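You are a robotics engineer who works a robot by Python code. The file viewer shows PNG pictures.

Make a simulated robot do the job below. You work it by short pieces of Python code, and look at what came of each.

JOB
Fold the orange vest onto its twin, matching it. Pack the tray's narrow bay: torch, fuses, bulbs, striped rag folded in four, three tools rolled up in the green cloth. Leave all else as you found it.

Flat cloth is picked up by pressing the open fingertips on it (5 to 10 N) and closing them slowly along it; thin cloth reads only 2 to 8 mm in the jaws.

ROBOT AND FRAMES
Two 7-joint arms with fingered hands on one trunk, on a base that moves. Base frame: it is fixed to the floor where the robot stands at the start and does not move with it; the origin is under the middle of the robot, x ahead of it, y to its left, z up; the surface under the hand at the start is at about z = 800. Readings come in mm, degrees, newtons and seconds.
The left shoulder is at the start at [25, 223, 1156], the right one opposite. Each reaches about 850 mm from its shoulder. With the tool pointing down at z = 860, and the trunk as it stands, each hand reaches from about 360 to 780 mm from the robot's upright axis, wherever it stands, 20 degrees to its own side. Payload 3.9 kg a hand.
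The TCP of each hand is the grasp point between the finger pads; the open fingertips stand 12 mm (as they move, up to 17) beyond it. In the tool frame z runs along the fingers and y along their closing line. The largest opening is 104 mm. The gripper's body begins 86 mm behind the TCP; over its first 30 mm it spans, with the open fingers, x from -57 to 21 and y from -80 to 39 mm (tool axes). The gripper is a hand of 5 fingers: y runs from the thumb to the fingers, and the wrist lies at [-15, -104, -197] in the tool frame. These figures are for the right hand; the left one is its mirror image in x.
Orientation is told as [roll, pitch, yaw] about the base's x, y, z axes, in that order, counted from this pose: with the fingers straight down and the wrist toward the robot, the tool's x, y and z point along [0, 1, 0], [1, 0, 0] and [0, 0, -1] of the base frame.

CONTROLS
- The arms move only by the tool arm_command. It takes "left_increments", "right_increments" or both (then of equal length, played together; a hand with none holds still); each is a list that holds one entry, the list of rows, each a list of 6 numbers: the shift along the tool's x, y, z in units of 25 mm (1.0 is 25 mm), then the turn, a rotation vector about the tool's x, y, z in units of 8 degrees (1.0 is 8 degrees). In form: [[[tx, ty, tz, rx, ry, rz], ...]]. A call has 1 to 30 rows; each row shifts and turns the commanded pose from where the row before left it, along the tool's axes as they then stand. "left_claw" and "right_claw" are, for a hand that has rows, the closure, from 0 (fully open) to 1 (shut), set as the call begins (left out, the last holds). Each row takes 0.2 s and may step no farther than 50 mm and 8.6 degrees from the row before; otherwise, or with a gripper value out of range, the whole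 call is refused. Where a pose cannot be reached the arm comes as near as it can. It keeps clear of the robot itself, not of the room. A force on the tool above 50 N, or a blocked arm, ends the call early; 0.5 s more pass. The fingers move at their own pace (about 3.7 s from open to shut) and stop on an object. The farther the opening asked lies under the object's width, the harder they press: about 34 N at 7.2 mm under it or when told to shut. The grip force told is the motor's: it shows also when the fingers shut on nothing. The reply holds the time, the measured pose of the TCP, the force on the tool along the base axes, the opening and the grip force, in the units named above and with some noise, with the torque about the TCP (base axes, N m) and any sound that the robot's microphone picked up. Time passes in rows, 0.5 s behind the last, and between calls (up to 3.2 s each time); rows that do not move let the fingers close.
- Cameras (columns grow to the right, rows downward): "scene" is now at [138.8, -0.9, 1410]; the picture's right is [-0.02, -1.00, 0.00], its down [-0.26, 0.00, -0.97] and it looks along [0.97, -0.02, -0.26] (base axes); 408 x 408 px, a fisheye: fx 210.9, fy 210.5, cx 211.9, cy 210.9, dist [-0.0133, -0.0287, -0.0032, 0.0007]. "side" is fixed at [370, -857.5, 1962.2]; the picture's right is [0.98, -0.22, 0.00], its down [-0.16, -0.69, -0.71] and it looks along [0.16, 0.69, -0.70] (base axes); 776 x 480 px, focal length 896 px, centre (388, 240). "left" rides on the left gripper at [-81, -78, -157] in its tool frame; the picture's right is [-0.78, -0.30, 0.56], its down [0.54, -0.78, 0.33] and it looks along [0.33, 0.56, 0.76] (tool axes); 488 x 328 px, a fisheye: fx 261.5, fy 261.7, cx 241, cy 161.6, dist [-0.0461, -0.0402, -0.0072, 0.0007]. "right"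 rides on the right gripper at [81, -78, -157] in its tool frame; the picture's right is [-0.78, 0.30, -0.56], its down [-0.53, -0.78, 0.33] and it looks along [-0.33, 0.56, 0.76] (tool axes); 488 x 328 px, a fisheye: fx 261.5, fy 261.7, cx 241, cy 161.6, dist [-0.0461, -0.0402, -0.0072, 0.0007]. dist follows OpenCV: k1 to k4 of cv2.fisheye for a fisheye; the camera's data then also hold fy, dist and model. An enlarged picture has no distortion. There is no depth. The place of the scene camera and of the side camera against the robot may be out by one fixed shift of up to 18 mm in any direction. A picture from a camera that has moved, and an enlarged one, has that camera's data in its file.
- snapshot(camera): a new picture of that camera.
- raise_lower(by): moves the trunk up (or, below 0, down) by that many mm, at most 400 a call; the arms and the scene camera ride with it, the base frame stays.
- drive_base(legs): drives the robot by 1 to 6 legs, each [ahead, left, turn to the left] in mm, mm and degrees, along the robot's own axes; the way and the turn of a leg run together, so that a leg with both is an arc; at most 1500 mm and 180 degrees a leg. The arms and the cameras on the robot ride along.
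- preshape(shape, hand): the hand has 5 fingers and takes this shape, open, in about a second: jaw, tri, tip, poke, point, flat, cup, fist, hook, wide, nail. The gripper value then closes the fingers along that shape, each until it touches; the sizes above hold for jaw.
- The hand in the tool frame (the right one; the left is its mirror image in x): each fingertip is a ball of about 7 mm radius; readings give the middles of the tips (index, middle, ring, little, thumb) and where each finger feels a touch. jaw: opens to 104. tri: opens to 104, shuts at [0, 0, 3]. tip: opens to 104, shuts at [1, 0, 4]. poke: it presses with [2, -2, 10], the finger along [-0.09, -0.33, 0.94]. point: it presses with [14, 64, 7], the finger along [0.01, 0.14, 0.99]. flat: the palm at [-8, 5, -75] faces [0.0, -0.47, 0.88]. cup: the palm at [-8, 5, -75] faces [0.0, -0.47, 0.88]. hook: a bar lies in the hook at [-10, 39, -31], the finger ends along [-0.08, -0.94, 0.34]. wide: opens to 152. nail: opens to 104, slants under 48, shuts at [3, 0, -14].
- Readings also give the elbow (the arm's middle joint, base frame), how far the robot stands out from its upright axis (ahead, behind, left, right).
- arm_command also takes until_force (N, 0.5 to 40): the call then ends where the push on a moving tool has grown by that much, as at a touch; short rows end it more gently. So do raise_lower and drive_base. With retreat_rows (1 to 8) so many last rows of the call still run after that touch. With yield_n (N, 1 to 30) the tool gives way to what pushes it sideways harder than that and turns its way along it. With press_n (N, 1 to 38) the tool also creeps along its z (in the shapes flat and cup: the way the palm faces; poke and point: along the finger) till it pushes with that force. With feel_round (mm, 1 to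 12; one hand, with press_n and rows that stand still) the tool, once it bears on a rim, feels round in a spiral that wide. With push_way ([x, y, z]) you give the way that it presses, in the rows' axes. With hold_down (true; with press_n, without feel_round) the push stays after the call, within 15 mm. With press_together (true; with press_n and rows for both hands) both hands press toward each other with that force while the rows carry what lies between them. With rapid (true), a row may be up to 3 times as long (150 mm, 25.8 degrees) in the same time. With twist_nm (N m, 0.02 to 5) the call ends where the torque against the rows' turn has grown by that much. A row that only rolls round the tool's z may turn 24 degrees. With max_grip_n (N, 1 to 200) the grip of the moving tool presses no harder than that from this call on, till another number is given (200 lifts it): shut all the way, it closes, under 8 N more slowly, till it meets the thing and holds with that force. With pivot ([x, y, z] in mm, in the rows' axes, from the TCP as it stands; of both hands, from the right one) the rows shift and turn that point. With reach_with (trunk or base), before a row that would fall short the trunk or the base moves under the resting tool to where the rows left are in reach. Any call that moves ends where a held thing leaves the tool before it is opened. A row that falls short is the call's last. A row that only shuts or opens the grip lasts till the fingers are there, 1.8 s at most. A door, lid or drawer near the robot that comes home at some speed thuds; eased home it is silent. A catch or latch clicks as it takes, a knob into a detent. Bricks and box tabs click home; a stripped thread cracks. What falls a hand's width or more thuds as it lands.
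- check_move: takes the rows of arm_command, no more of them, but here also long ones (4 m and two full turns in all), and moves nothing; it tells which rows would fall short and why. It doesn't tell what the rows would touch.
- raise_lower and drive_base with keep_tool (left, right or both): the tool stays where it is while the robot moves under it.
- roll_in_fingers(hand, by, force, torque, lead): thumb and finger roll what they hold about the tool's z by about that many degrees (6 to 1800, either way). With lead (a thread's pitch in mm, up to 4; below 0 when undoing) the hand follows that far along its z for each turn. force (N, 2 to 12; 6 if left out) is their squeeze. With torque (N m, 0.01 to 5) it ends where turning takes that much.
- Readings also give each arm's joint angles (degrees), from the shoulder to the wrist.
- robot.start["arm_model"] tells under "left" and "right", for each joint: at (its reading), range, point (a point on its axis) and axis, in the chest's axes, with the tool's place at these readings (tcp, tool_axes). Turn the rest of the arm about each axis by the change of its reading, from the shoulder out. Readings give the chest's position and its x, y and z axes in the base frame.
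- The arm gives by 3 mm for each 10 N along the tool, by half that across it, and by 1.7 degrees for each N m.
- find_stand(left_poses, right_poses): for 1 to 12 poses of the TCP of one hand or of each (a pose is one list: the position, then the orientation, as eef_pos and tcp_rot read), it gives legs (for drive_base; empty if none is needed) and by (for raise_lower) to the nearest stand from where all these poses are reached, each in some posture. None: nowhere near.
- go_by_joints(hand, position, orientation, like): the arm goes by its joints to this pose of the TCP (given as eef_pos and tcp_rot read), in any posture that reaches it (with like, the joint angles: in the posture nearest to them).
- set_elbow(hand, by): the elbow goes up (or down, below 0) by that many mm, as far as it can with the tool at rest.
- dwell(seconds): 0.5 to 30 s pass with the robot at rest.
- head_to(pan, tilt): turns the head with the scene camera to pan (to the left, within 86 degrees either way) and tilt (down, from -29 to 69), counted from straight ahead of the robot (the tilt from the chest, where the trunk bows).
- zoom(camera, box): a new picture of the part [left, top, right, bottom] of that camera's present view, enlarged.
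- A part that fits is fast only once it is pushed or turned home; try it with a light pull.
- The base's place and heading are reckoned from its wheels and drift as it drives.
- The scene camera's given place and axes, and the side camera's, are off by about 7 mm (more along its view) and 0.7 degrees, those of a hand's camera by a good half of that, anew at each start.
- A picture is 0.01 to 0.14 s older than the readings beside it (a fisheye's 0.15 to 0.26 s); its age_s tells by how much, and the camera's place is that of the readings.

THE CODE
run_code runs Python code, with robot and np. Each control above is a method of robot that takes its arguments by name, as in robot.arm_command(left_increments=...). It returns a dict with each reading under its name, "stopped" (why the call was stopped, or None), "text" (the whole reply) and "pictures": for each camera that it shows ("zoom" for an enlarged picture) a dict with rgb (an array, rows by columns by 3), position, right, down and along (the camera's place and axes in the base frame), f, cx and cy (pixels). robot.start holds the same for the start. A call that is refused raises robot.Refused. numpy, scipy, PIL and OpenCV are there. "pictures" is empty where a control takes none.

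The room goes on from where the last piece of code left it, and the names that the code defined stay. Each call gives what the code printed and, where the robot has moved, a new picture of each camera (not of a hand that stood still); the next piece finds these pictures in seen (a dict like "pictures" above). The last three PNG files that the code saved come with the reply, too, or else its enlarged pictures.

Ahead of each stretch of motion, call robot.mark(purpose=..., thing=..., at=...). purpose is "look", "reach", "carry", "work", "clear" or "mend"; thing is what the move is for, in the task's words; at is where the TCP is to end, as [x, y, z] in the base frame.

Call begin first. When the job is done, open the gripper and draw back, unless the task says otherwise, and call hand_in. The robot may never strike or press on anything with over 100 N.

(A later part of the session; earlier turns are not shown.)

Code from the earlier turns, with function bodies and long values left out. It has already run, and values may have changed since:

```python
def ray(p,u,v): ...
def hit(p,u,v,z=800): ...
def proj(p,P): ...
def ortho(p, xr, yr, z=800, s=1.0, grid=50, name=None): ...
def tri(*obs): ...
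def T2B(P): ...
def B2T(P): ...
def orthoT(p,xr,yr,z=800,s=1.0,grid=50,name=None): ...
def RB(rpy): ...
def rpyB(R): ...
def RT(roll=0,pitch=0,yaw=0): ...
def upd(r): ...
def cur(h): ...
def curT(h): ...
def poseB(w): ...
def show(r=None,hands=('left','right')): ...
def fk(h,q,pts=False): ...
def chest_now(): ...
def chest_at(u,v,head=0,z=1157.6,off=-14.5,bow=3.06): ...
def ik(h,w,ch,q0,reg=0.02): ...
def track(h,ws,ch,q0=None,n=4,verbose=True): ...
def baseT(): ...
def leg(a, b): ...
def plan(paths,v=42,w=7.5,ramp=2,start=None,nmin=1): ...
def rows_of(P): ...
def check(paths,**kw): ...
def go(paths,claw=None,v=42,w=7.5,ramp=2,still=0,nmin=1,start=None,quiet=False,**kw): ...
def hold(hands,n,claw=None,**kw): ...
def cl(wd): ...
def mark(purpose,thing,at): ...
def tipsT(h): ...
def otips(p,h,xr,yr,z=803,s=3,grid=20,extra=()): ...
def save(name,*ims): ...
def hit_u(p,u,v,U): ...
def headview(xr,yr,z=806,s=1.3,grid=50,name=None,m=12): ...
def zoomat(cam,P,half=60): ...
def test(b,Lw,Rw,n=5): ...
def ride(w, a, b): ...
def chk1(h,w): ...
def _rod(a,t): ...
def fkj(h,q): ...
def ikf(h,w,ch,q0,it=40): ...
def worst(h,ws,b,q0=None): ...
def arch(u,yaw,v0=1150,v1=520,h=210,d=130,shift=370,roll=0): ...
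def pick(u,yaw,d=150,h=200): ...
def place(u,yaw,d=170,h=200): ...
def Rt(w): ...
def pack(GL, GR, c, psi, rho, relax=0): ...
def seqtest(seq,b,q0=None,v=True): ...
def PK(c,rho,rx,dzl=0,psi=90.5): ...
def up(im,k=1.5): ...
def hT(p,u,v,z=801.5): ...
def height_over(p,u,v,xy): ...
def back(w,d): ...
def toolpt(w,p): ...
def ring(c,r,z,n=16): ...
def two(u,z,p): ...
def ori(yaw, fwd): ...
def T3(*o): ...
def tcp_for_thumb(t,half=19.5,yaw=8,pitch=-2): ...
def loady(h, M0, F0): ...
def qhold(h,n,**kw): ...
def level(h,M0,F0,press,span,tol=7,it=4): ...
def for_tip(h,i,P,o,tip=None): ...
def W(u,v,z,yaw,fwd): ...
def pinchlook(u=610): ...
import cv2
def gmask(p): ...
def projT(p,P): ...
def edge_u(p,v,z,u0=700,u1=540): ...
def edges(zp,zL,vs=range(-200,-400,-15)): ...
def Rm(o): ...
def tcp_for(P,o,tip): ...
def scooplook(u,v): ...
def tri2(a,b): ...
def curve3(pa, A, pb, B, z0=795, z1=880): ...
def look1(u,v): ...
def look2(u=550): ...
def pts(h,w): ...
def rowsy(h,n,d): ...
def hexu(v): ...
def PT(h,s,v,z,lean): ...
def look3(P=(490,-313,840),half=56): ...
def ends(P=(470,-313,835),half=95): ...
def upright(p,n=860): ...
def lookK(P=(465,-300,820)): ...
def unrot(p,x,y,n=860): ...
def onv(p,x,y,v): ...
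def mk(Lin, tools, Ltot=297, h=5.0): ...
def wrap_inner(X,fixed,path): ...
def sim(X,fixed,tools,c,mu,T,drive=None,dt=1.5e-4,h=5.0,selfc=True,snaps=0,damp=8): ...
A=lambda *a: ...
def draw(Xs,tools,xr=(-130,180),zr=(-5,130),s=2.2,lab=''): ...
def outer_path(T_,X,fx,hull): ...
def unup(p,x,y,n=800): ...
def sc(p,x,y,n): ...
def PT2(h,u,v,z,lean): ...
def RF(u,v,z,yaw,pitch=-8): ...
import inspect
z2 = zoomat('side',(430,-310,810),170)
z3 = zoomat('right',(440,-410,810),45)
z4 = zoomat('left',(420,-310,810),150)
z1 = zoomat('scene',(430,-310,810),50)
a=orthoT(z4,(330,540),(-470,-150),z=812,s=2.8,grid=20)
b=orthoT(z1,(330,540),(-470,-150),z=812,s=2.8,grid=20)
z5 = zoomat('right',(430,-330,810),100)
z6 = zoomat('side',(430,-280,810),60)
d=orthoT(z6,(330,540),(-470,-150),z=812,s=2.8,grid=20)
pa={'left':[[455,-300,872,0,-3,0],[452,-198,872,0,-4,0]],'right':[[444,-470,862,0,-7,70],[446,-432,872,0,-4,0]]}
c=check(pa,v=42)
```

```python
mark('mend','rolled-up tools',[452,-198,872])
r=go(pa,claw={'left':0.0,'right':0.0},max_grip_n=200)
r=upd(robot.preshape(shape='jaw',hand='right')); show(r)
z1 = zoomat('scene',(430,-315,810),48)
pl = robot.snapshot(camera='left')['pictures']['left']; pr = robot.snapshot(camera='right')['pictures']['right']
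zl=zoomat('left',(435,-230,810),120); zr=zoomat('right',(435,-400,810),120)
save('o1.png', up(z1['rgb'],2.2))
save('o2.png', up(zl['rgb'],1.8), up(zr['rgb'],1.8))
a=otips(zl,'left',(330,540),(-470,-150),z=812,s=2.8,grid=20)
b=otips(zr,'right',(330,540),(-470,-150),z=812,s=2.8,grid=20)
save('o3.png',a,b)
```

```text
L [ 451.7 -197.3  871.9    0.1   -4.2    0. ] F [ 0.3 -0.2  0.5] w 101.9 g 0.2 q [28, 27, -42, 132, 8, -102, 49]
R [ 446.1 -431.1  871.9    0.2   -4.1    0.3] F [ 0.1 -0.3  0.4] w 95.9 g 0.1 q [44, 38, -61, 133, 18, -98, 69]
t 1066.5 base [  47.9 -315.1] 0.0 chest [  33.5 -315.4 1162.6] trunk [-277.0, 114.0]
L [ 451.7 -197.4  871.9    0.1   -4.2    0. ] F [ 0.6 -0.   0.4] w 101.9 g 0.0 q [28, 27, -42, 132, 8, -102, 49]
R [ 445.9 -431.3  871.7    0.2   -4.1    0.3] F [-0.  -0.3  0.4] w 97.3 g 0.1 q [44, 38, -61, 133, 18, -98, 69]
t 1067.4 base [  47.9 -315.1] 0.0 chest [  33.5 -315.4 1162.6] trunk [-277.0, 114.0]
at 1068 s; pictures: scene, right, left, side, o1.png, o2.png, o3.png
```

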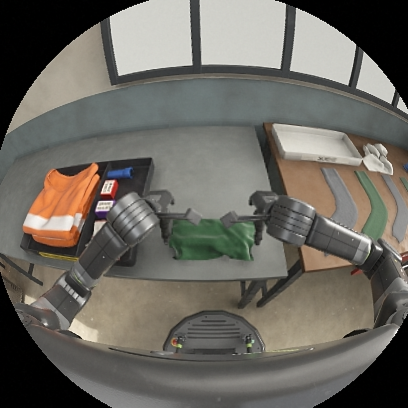

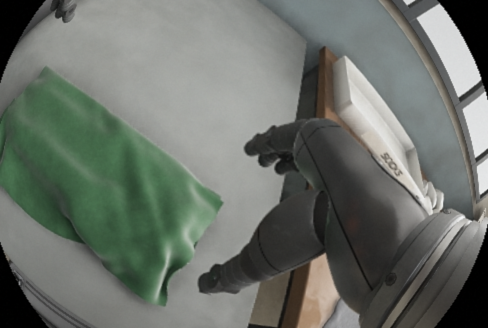

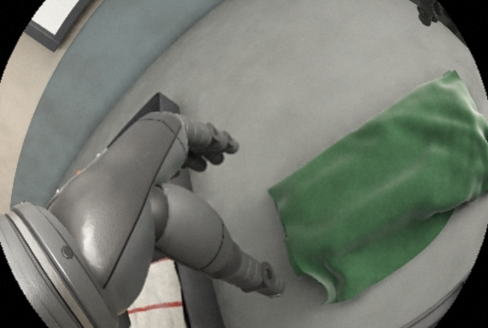

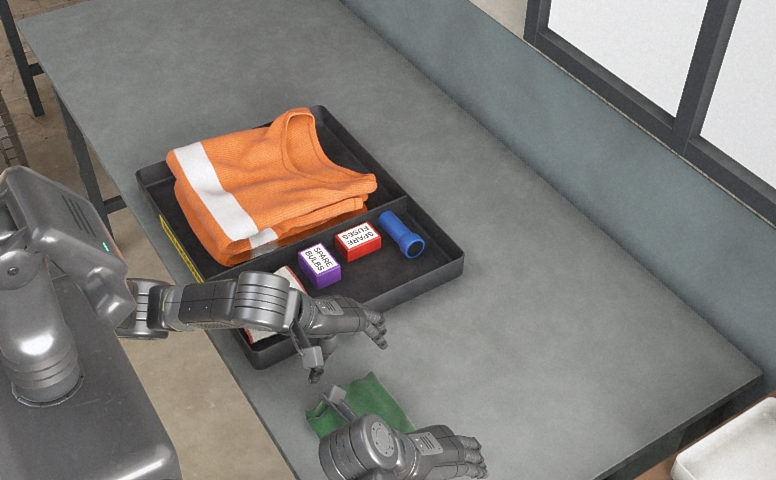

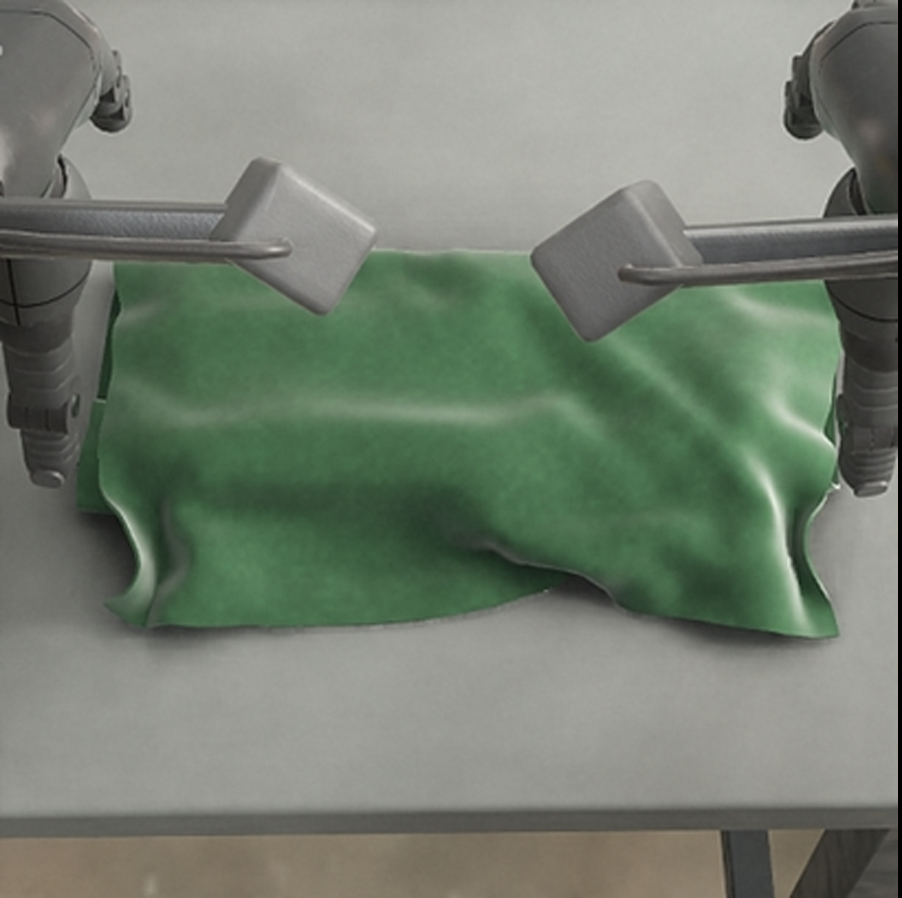

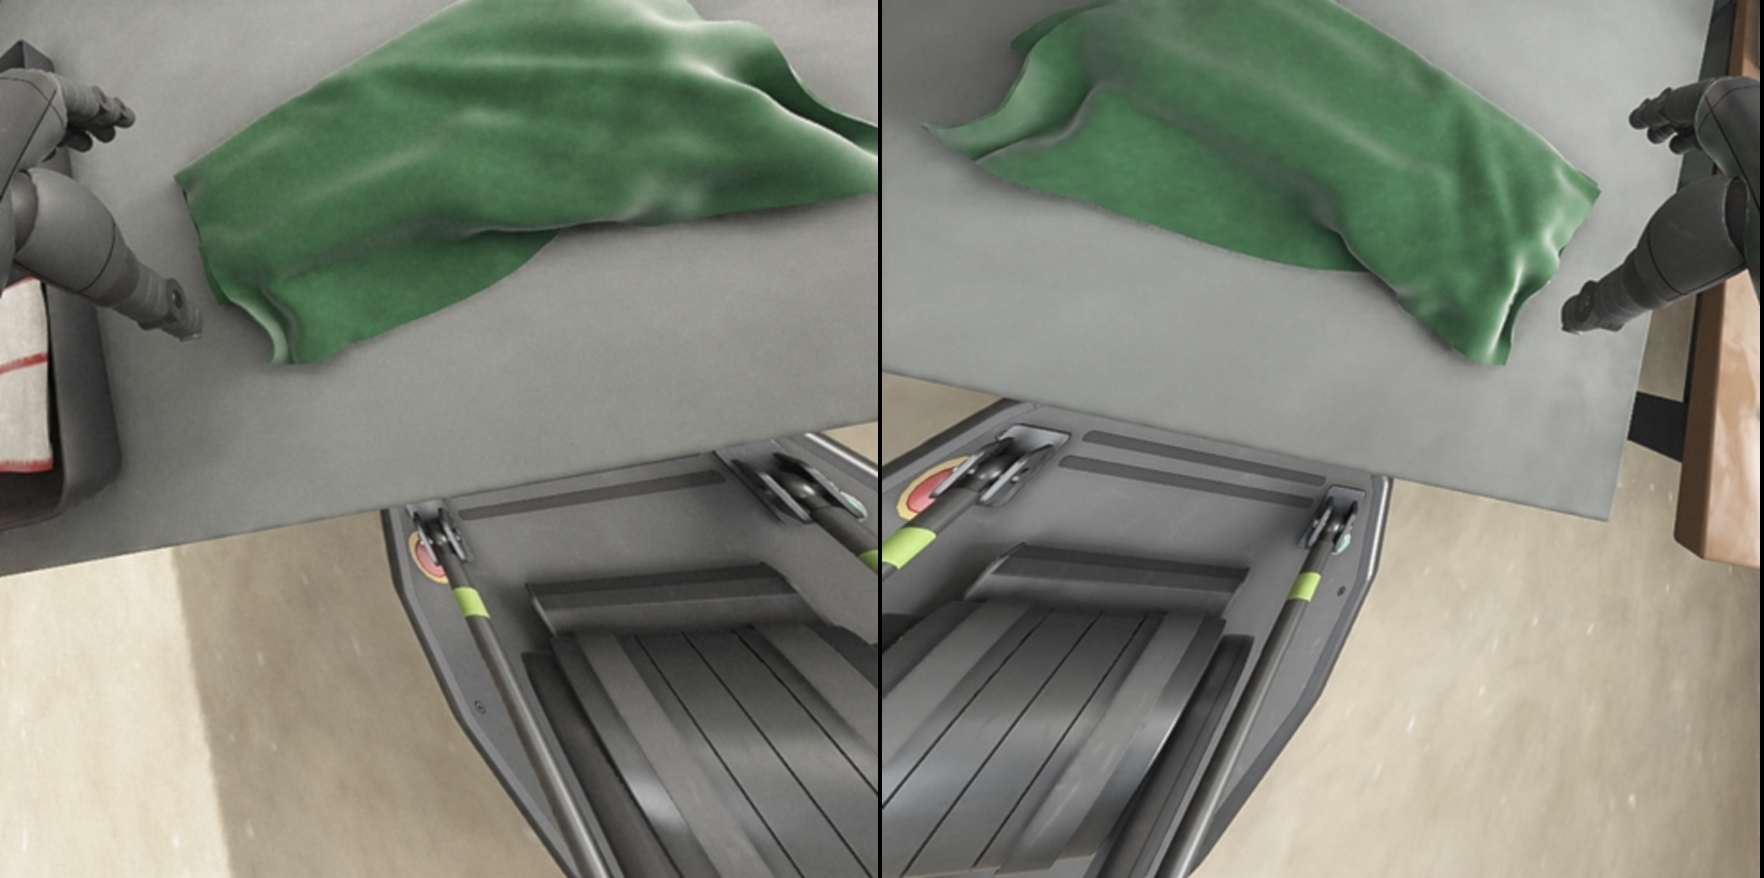

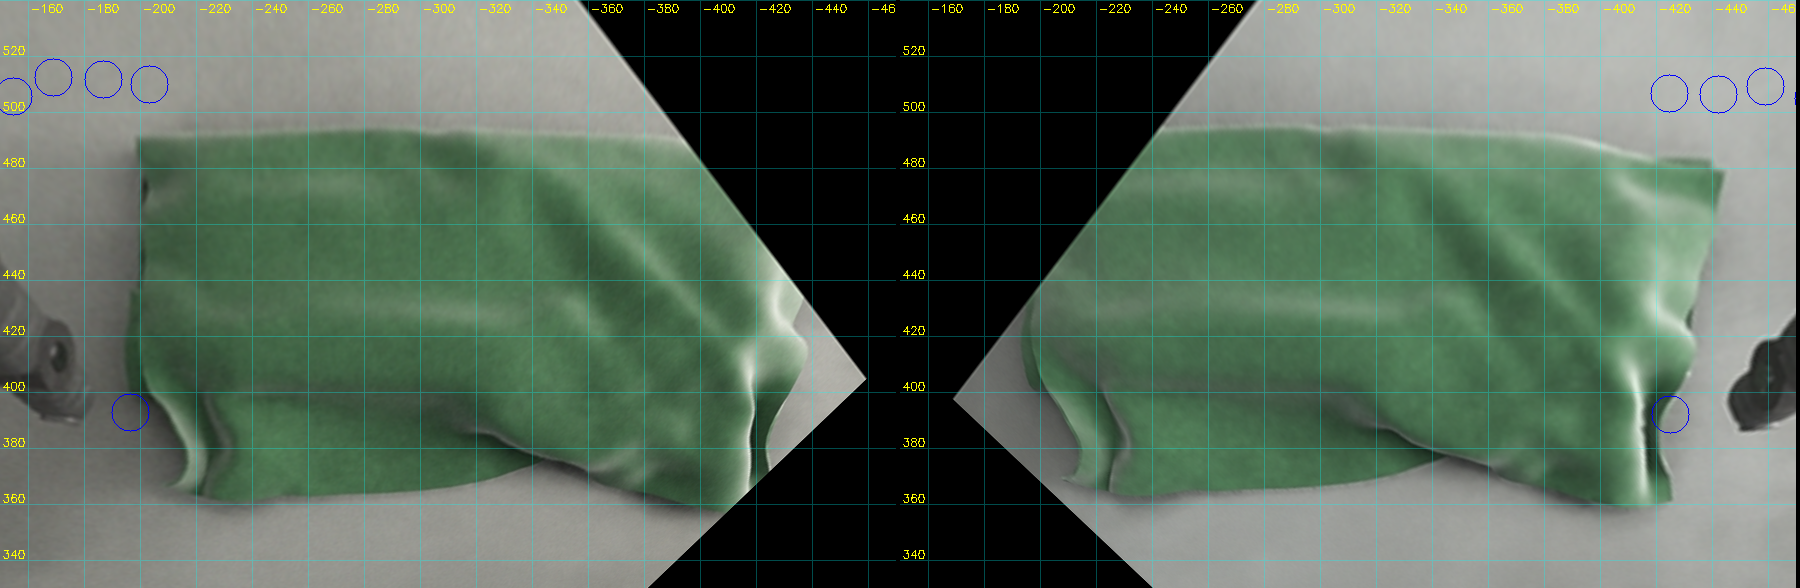

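```python
def tiles(cam,Ps,half):
    return [zoomat(cam,P,half) for P in Ps]
def mosaic(ps,ur,vr,z,s,du=0,dv=0):
    xs=np.arange(ur[1],ur[0],-1/s)+du; ys=np.arange(vr[1],vr[0],-1/s)+dv
    X,Y=np.meshgrid(xs,ys,indexing='ij'); Pb=T2B(np.stack([X,Y,np.full_like(X,z)],-1))
    acc=np.zeros(X.shape+(3,),np.float32); wa=np.zeros(X.shape,np.float32)
    for p in ps:
        uv=proj(p,Pb).astype(np.float32); H_,W_=p['rgb'].shape[:2]
        w=np.clip(np.minimum(np.minimum(uv[...,0],W_-uv[...,0]),np.minimum(uv[...,1],H_-uv[...,1]))-3,0,60)**2
        im=cv2.remap(cv2.GaussianBlur(p['rgb'].astype(np.float32),(0,0),0.8),uv[...,0]-.5,uv[...,1]-.5,cv2.INTER_LINEAR)
        acc+=im*w[...,None]; wa+=w
    return acc/np.maximum(wa,1e-6)[...,None], wa>0
Ps=[(u,v,812) for u in (395,470) for v in (-205,-260,-315,-370,-425)]
TL=tiles('left',Ps,55); TR=tiles('right',Ps,55)
ur=(345,515); vr=(-455,-175)
a,_=mosaic(TL,ur,vr,812,3.2); b,_=mosaic(TR,ur,vr,812,3.2)
def enh(a):
    g=np.log(a[...,1]+5); h=g-cv2.GaussianBlur(g,(0,0),12); return np.repeat(np.clip(128+h*1500,0,255).astype(np.uint8)[...,None],3,2)
save('o1.png',a.astype(np.uint8),b.astype(np.uint8)); save('o2.png',enh(a),enh(b))
zs1=zoomat('scene',(430,-205,810),22); zs2=zoomat('scene',(430,-425,810),22)
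save('o3.png',up(zs1['rgb'],2),up(zs2['rgb'],2))
```

```text
at 1068 s; pictures: o1.png, o2.png, o3.png
```

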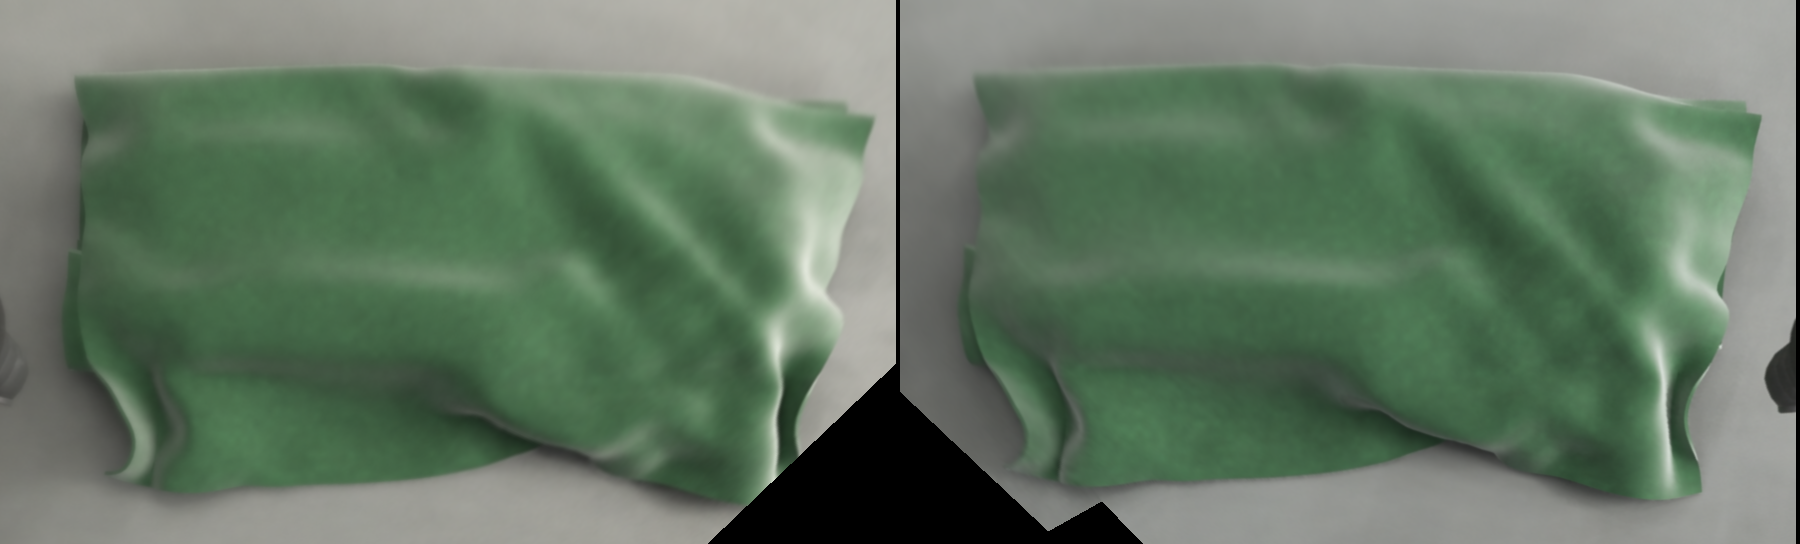

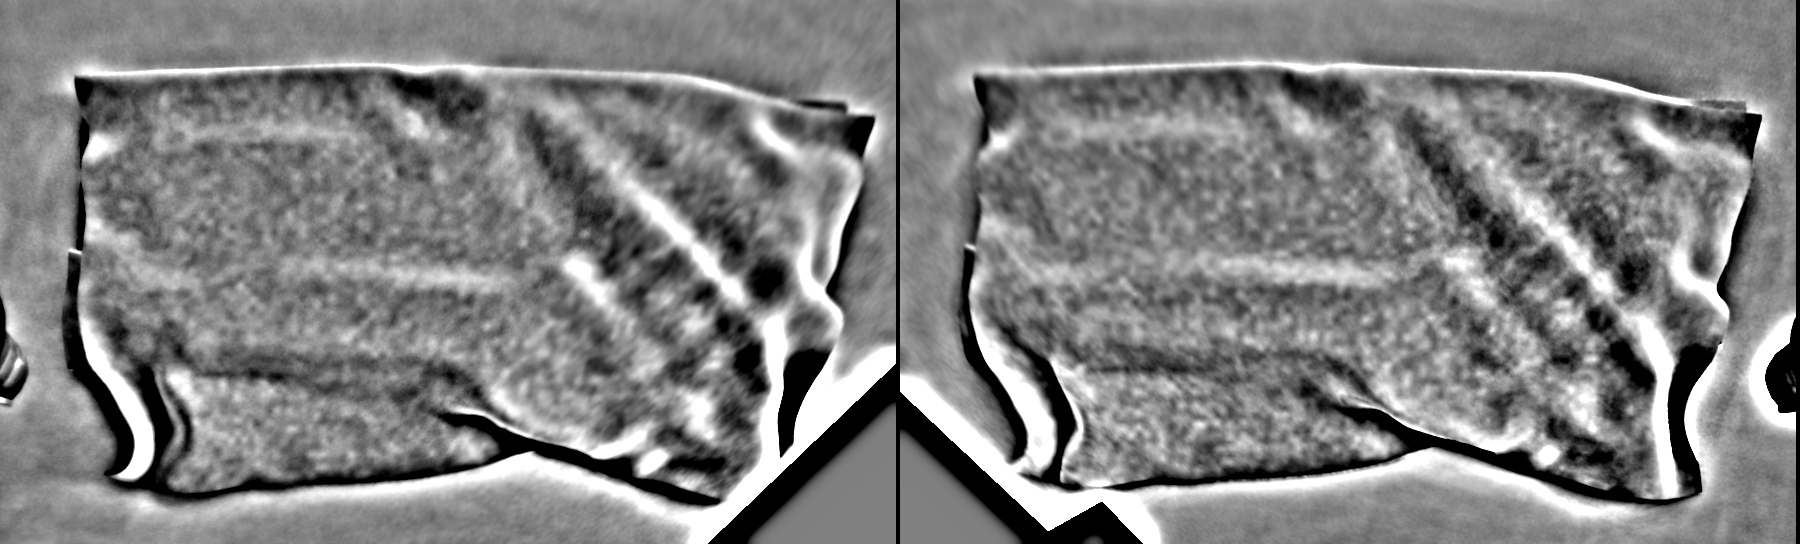

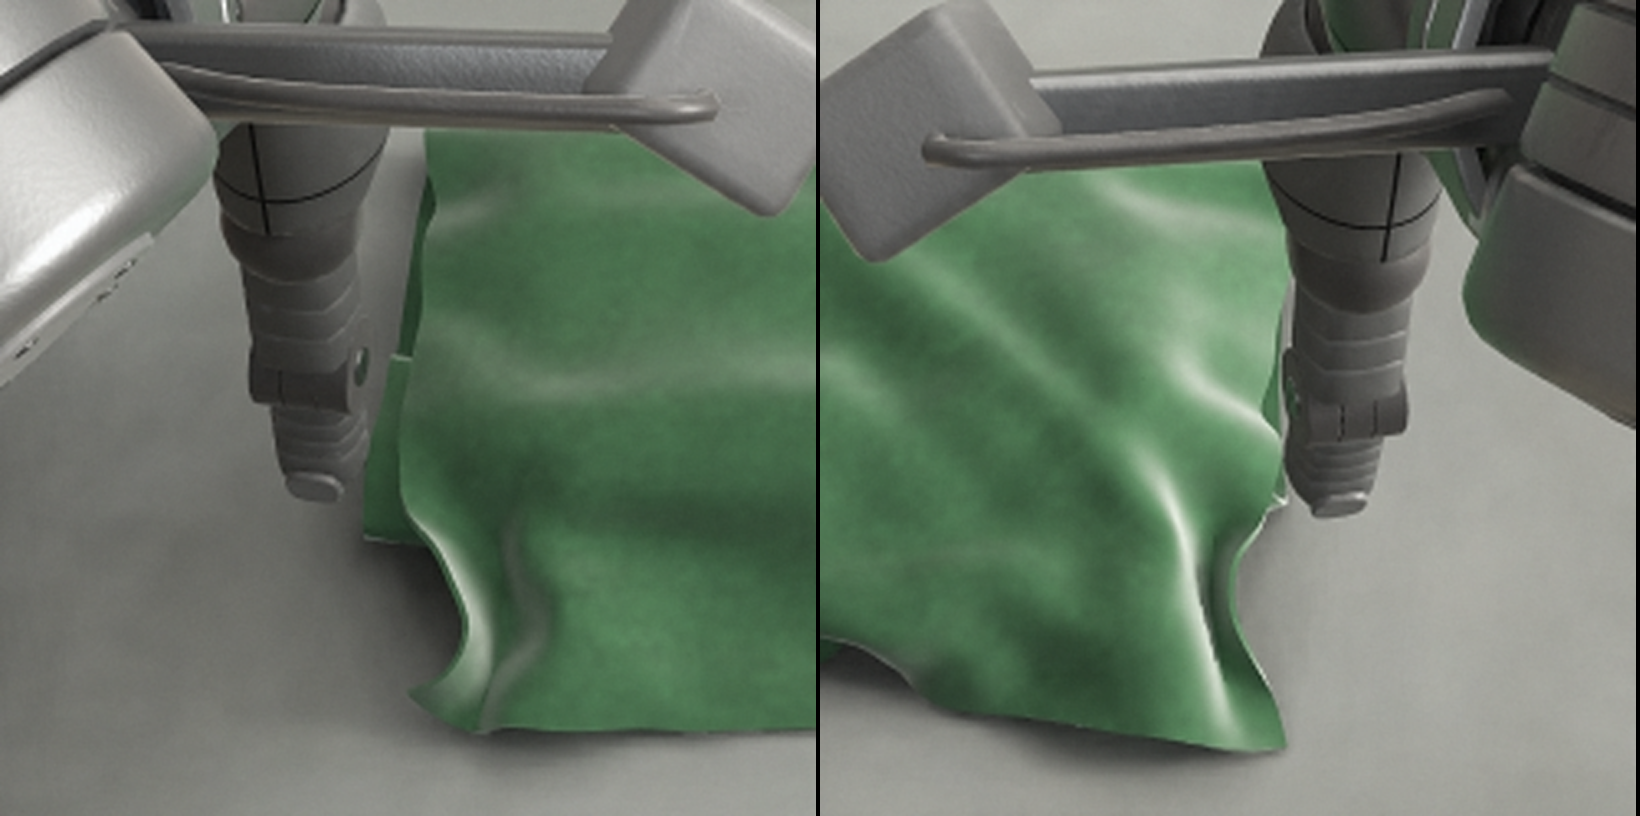

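```python
def hp(a,s1=1.3,s2=6):
    g=np.log(a[...,1]+5); return cv2.GaussianBlur(g,(0,0),s1)-cv2.GaussianBlur(g,(0,0),s2)
def sweep(TA,TB,ur,vr,zs,s=2.5,du=0,win=12):
    C=[]
    for z in zs:
        a,ma=mosaic(TA,ur,vr,z,s); b,mb=mosaic(TB,ur,vr,z,s,du=du)
        A=np.clip(hp(a,1.0,4),-.02,.02); B=np.clip(hp(b,1.0,4),-.02,.02)
        G=lambda x: cv2.GaussianBlur(x,(0,0),win)
        C.append(G(A*B)/np.sqrt(G(A*A)*G(B*B)+1e-12))
    return np.array(C)
zs=np.arange(790,846,2.0)
best=None
for du in (-1.5,-0.75,0,0.75,1.5):
    C=sweep(TL,TR,(380,490),(-400,-220),zs,s=2.0,du=du,win=10); print(du,C.max(0).mean())
```

```text
-1.5 0.4392729
-0.75 0.55885285
0 0.71152645
0.75 0.7916767
1.5 0.7475148
at 1068 s; pictures: none, as the robot has not moved
```

```python
zs=np.arange(786,848,1.5)
ur=(350,510); vr=(-450,-180)
C=sweep(TL,TR,ur,vr,zs,s=2.0,du=0.8,win=8)
Hm=zs[C.argmax(0)]; Cm=C.max(0)
def hshow(Hm,Cm,ur,vr,s,lo=798,hi=838,k=3):
    im=cv2.applyColorMap(np.clip((Hm-lo)/(hi-lo)*255,0,255).astype(np.uint8),cv2.COLORMAP_TURBO)[...,::-1].copy()
    im[Cm<0.55]=0
    im=cv2.resize(im,None,fx=k,fy=k,interpolation=cv2.INTER_NEAREST); S=s*k
    for x in range(int(np.ceil(ur[0]/20))*20,ur[1]+1,20):
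        r=int((ur[1]-x)*S); cv2.line(im,(0,r),(im.shape[1],r),(255,255,255),1); cv2.putText(im,str(x),(2,r-2),0,0.45,(255,255,255),1)
    for y in range(int(np.ceil(vr[0]/20))*20,vr[1]+1,20):
        c=int((vr[1]-y)*S); cv2.line(im,(c,0),(c,im.shape[0]),(255,255,255),1); cv2.putText(im,str(y),(c+2,12),0,0.45,(255,255,255),1)
    return im
save('o1.png',hshow(Hm,Cm,ur,vr,2.0))
print('v:',list(range(-200,-441,-20)))
for u in range(490,359,-10):
    print(u,[int(Hm[int((ur[1]-u)*2),int((vr[1]-v)*2)]) for v in range(-200,-441,-20)])
```

```text
v: [-200, -220, -240, -260, -280, -300, -320, -340, -360, -380, -400, -420, -440]
490 [813, 816, 816, 814, 816, 820, 823, 813, 811, 810, 823, 811, 813]
480 [813, 831, 820, 819, 820, 822, 828, 826, 826, 837, 829, 814, 822]
470 [813, 820, 822, 822, 822, 823, 829, 829, 831, 841, 828, 820, 822]
460 [816, 820, 823, 823, 823, 825, 829, 829, 831, 831, 831, 826, 822]
450 [816, 819, 822, 822, 823, 825, 826, 828, 832, 832, 834, 828, 820]
440 [817, 819, 820, 822, 823, 823, 825, 826, 832, 832, 837, 826, 820]
430 [817, 822, 823, 823, 825, 825, 825, 826, 829, 834, 837, 825, 819]
420 [819, 825, 826, 826, 828, 829, 829, 829, 829, 835, 837, 823, 820]
410 [817, 822, 825, 825, 828, 829, 831, 829, 831, 835, 837, 825, 841]
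400 [814, 813, 819, 826, 820, 828, 829, 829, 826, 829, 834, 823, 832]
390 [834, 808, 814, 846, 807, 808, 786, 826, 826, 828, 825, 825, 807]
380 [829, 808, 813, 807, 805, 807, 807, 805, 826, 825, 822, 820, 799]
370 [819, 810, 813, 805, 807, 808, 811, 813, 799, 819, 813, 817, 847]
360 [787, 807, 828, 820, 822, 819, 814, 805, 801, 790, 786, 798, 829]
at 1068 s; pictures: o1.png
```

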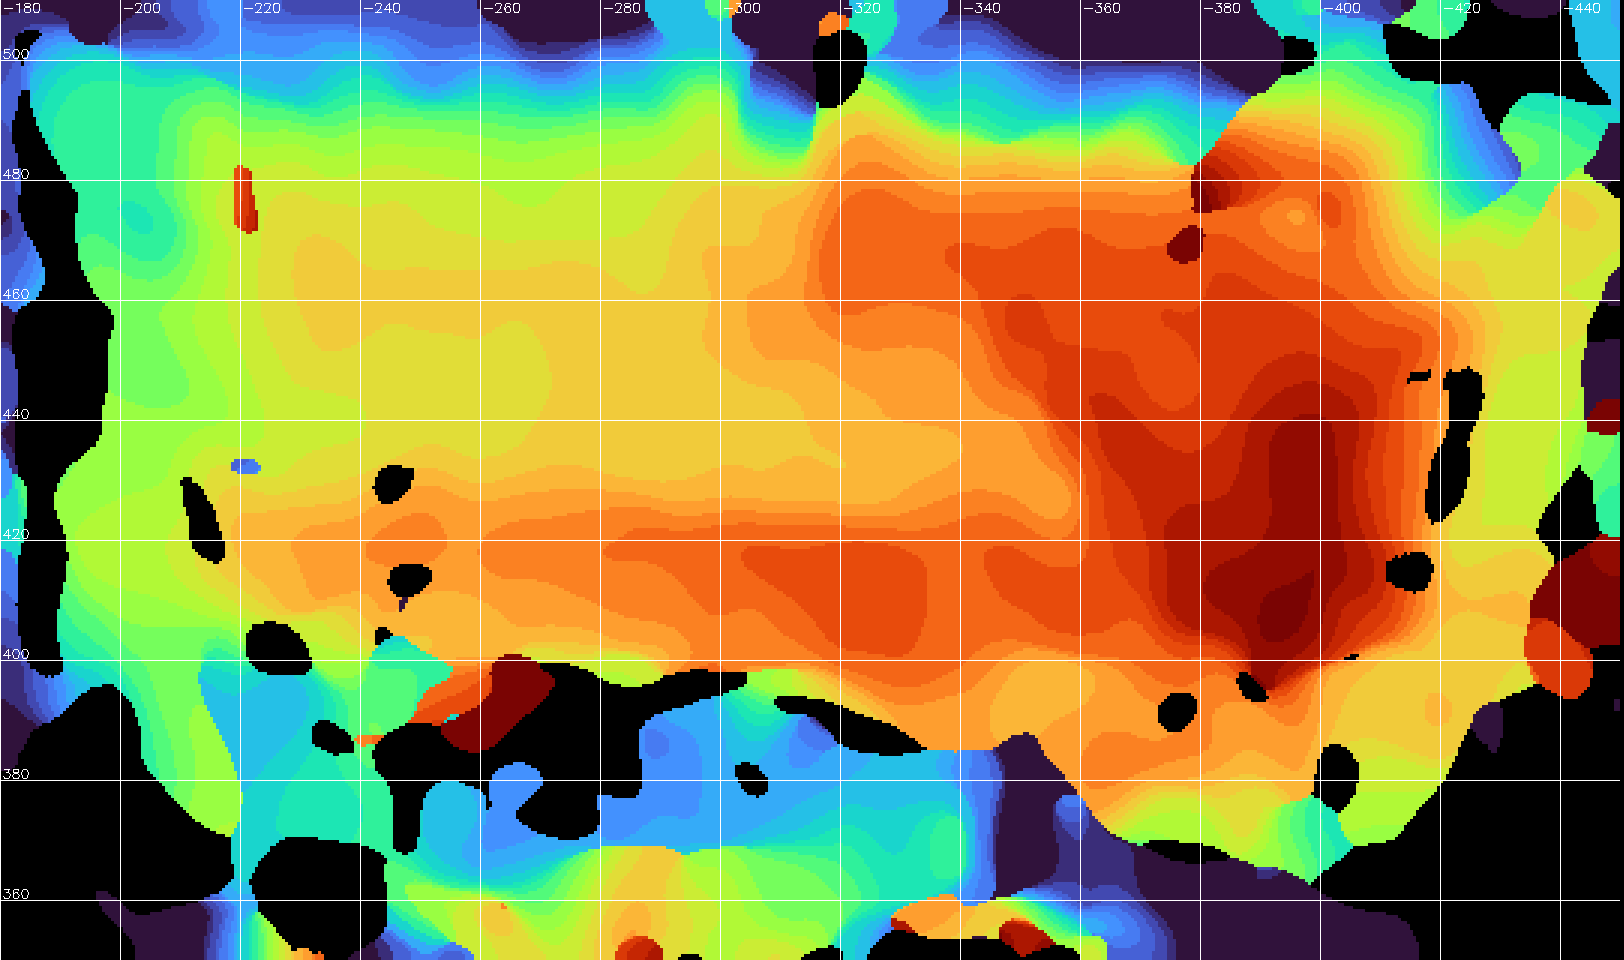

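```python
pa={'left':[[446,-206,838,-3,-1,0],[446,-206,817,-3,-1,0]],'right':[[445,-425,838,3,-1,0],[445,-425,817,3,-1,0]]}
c=check(pa,v=30); print(c['text'][:40])
mark('reach','rolled-up tools',[446,-206,812])
r=go(pa,claw={'left':0.0,'right':0.0},v=20)
r=hold(['left','right'],3,press_n=6)
def ends(n=2.8,z=812):
    zl=zoomat('left',(440,-215,812),70); zr=zoomat('right',(440,-415,812),70)
    z1 = zoomat('scene',(430,-315,810),48)
    save('o1.png', up(z1['rgb'],2.2))
    save('o2.png', up(zl['rgb'],1.8), up(zr['rgb'],1.8))
    return zl,zr
zl,zr=ends()
print(np.round(tipsT('left'))); print(np.round(tipsT('right')))
```

```text
4 rows; every row is in reach
left fingertips at the last pose, as now bent (base frame): [[545.0, -42.0, 815.0], [541.0, -26.0, 813.0], [536.0, -9.0, 816.0], [527.0, 5.0, 834.0], [432.0, -73.0, 814.0]]
right fingertips at the last pose, as now bent (base frame): [[611.0, -238.0, 816.0], [617.0, -254.0, 814.0], [622.0, -271.0, 817.0], [625.0, -287.0, 835.0], [500.0, -280.0, 814.0]]
every row is in reach
left fingertips at
L [ 445.9 -206.9  817.1   -3.3   -1.2    0.1] F [ 0.4 -0.1  0.4] w 101.9 g 0.1 q [21, 27, -42, 127, 7, -93, 51]
R [ 444.8 -425.6  817.6    2.6   -1.    -0.2] F [ 0.1 -0.1  0.6] w 104.0 g 0.1 q [38, 38, -62, 127, 16, -90, 70]
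t 1069.1 base [  47.9 -315.1] 0.0 chest [  33.4 -315.4 1162.6] trunk [-277.0, 114.0]
L [ 445.5 -207.3  810.9   -3.2   -1.     0.1] F [-0.3  0.2  2.8] w 101.9 g 0.0 q [21, 27, -42, 127, 7, -92, 51]
R [ 444.9 -425.7  811.3    2.6   -1.1   -0.2] F [ 0.4 -0.1  1.6] w 104.0 g 0.0 q [38, 38, -62, 127, 15, -89, 70]
t 1070.3 base [  47.9 -315.1] 0.0 chest [  32.8 -315.4 1162.6] trunk [-277.0, 114.0]
[[ 504. -213.  809.]
 [ 505. -197.  807.]
 [ 506. -179.  811.]
 [ 501. -163.  828.]
 [ 386. -207.  808.]]
[[ 503. -420.  809.]
 [ 505. -437.  808.]
 [ 504. -454.  810.]
 [ 502. -470.  830.]
 [ 385. -425.  809.]]
at 1070 s; pictures: scene, right, left, side, o1.png, o2.png
```

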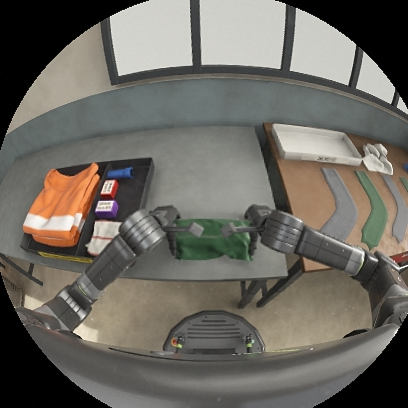

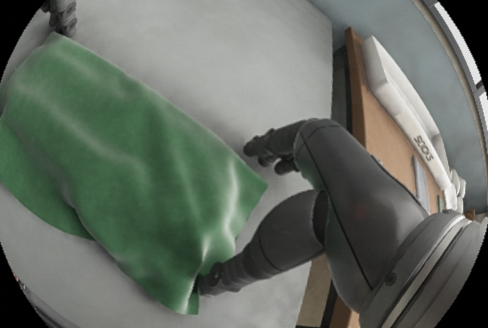

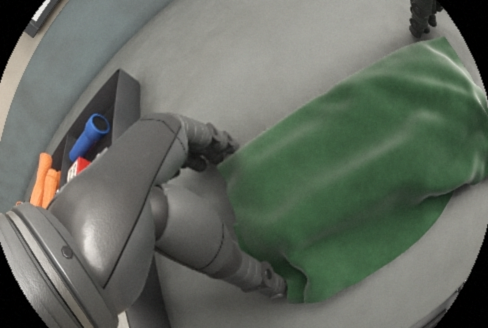

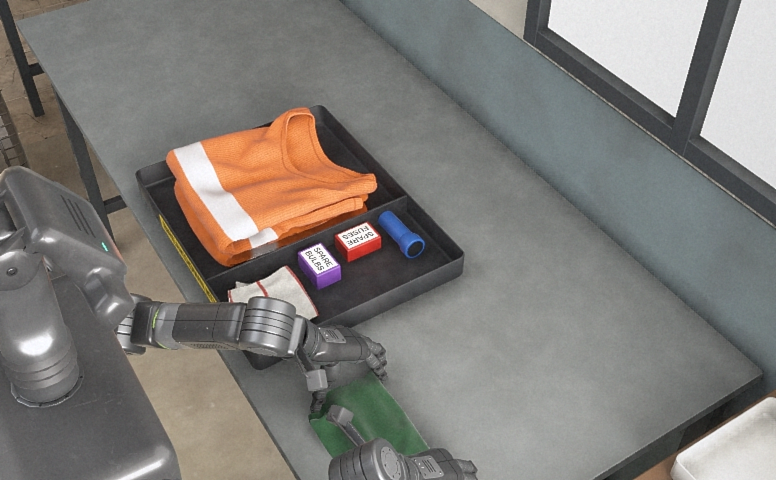

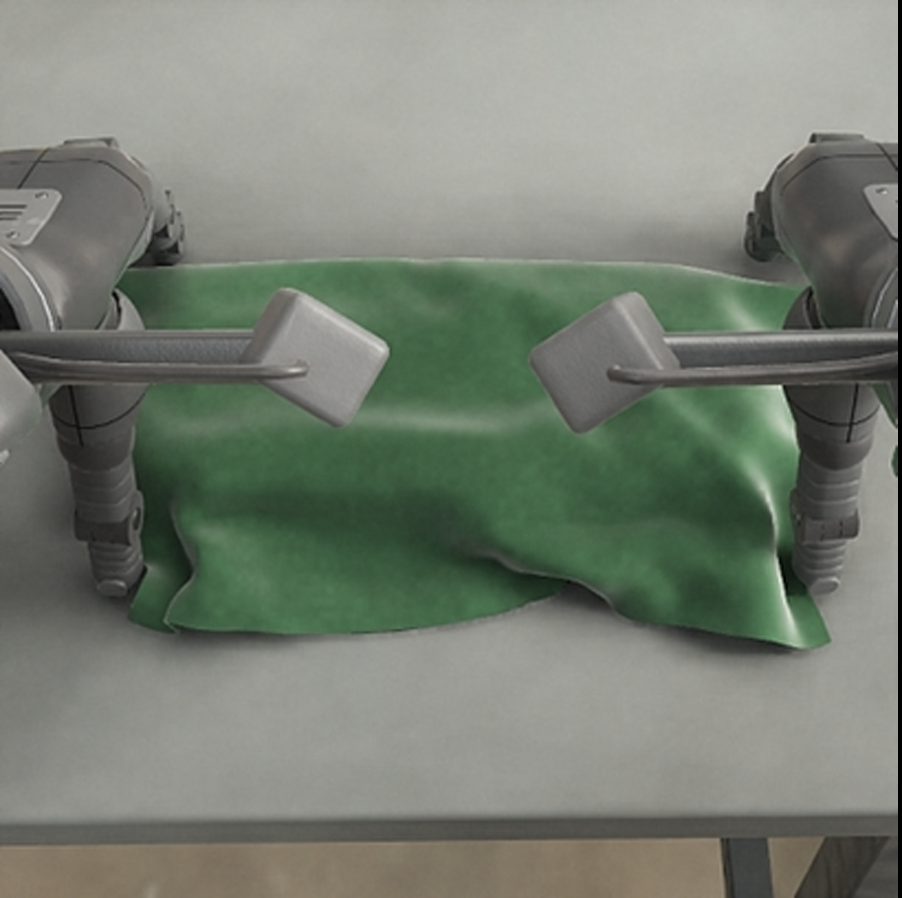

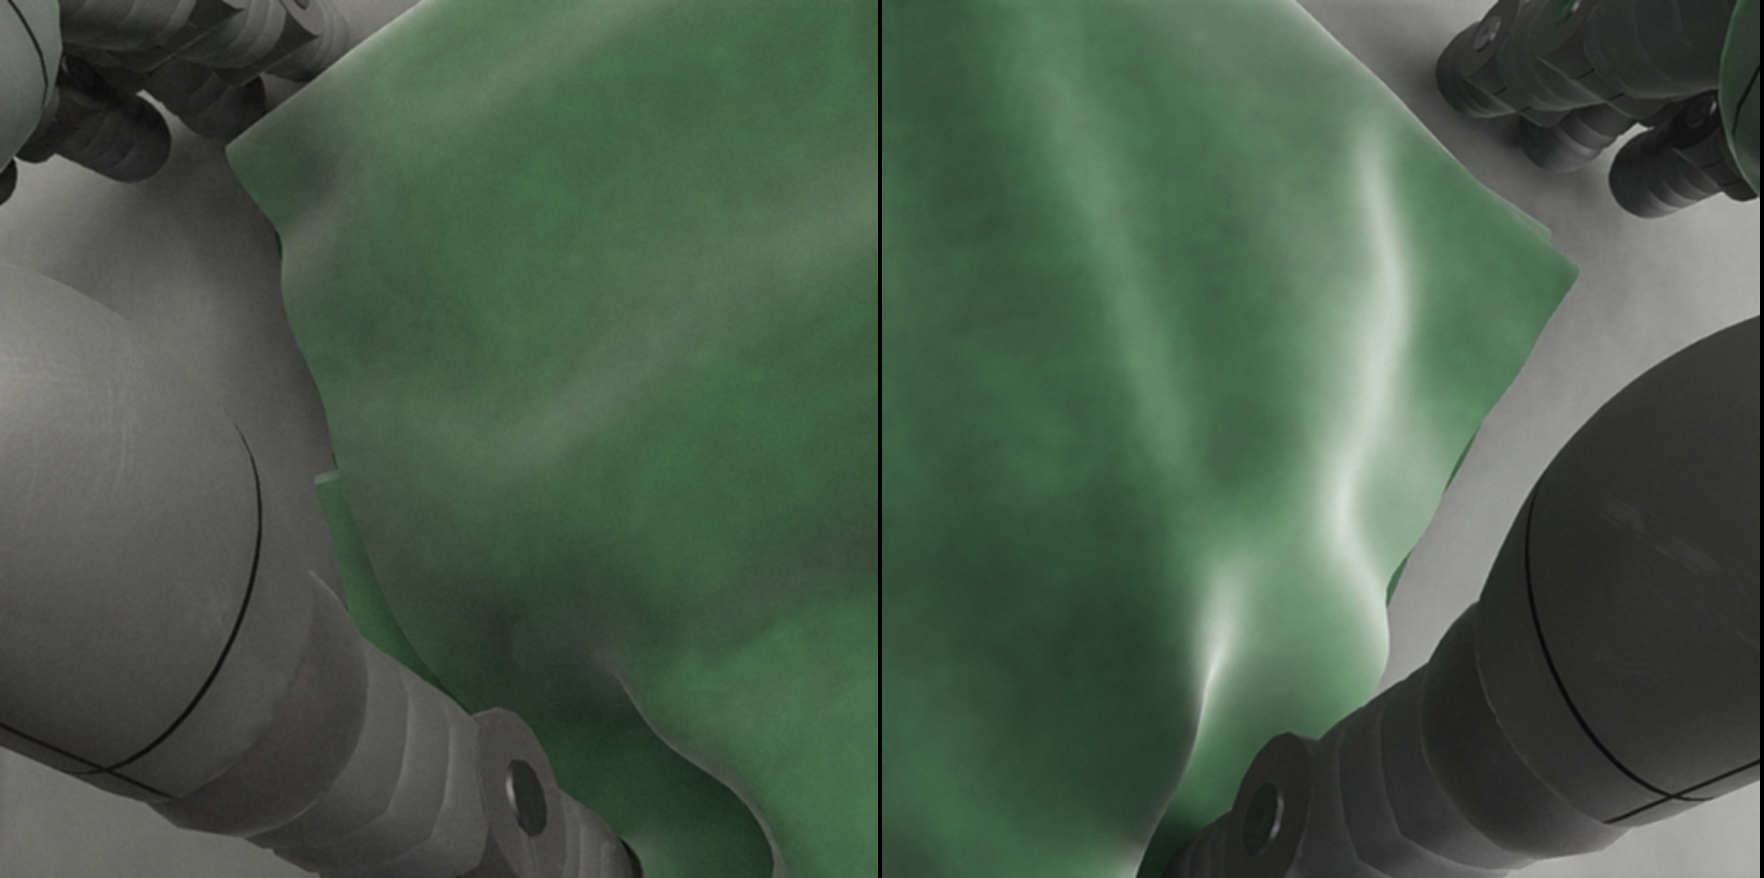

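```python
mark('work','rolled-up tools',[446,-207,811])
r=hold(['left','right'],9,claw={'left':cl(58),'right':cl(58)},press_n=5)
def ends(z=812):
    zl=zoomat('left',(435,-215,812),85); zr=zoomat('right',(435,-415,812),85)
    z1 = zoomat('scene',(430,-315,810),48)
    save('o1.png', up(z1['rgb'],2.2))
    save('o2.png', up(zl['rgb'],1.8), up(zr['rgb'],1.8))
    a=otips(zl,'left',(360,520),(-290,-160),z=z,s=5,grid=20); b=otips(zr,'right',(360,520),(-470,-340),z=z,s=5,grid=20)
    save('o3.png',a,b)
    print(np.round(tipsT('left')).tolist()); print(np.round(tipsT('right')).tolist())
    return zl,zr
zl,zr=ends()
```

```text
L [ 445.8 -207.4  811.4   -3.2   -0.9    0.1] F [2.3 0.3 5.3] w 22.5 g 0.6 q [21, 27, -42, 127, 7, -92, 51]
R [ 445.1 -425.3  812.3    2.7   -1.    -0.2] F [ 1.3 -0.1  4.6] w 19.1 g 0.5 q [38, 38, -62, 127, 15, -89, 70]
t 1073.2 base [  47.9 -315.1] 0.0 chest [  32.9 -315.4 1162.6] trunk [-277.0, 114.0]
[[459.0, -213.0, 808.0], [466.0, -197.0, 808.0], [458.0, -180.0, 810.0], [459.0, -163.0, 821.0], [429.0, -209.0, 809.0]]
[[461.0, -419.0, 809.0], [463.0, -436.0, 808.0], [457.0, -454.0, 811.0], [458.0, -469.0, 823.0], [432.0, -424.0, 811.0]]
at 1073 s; pictures: scene, right, left, side, o1.png, o2.png, o3.png
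```

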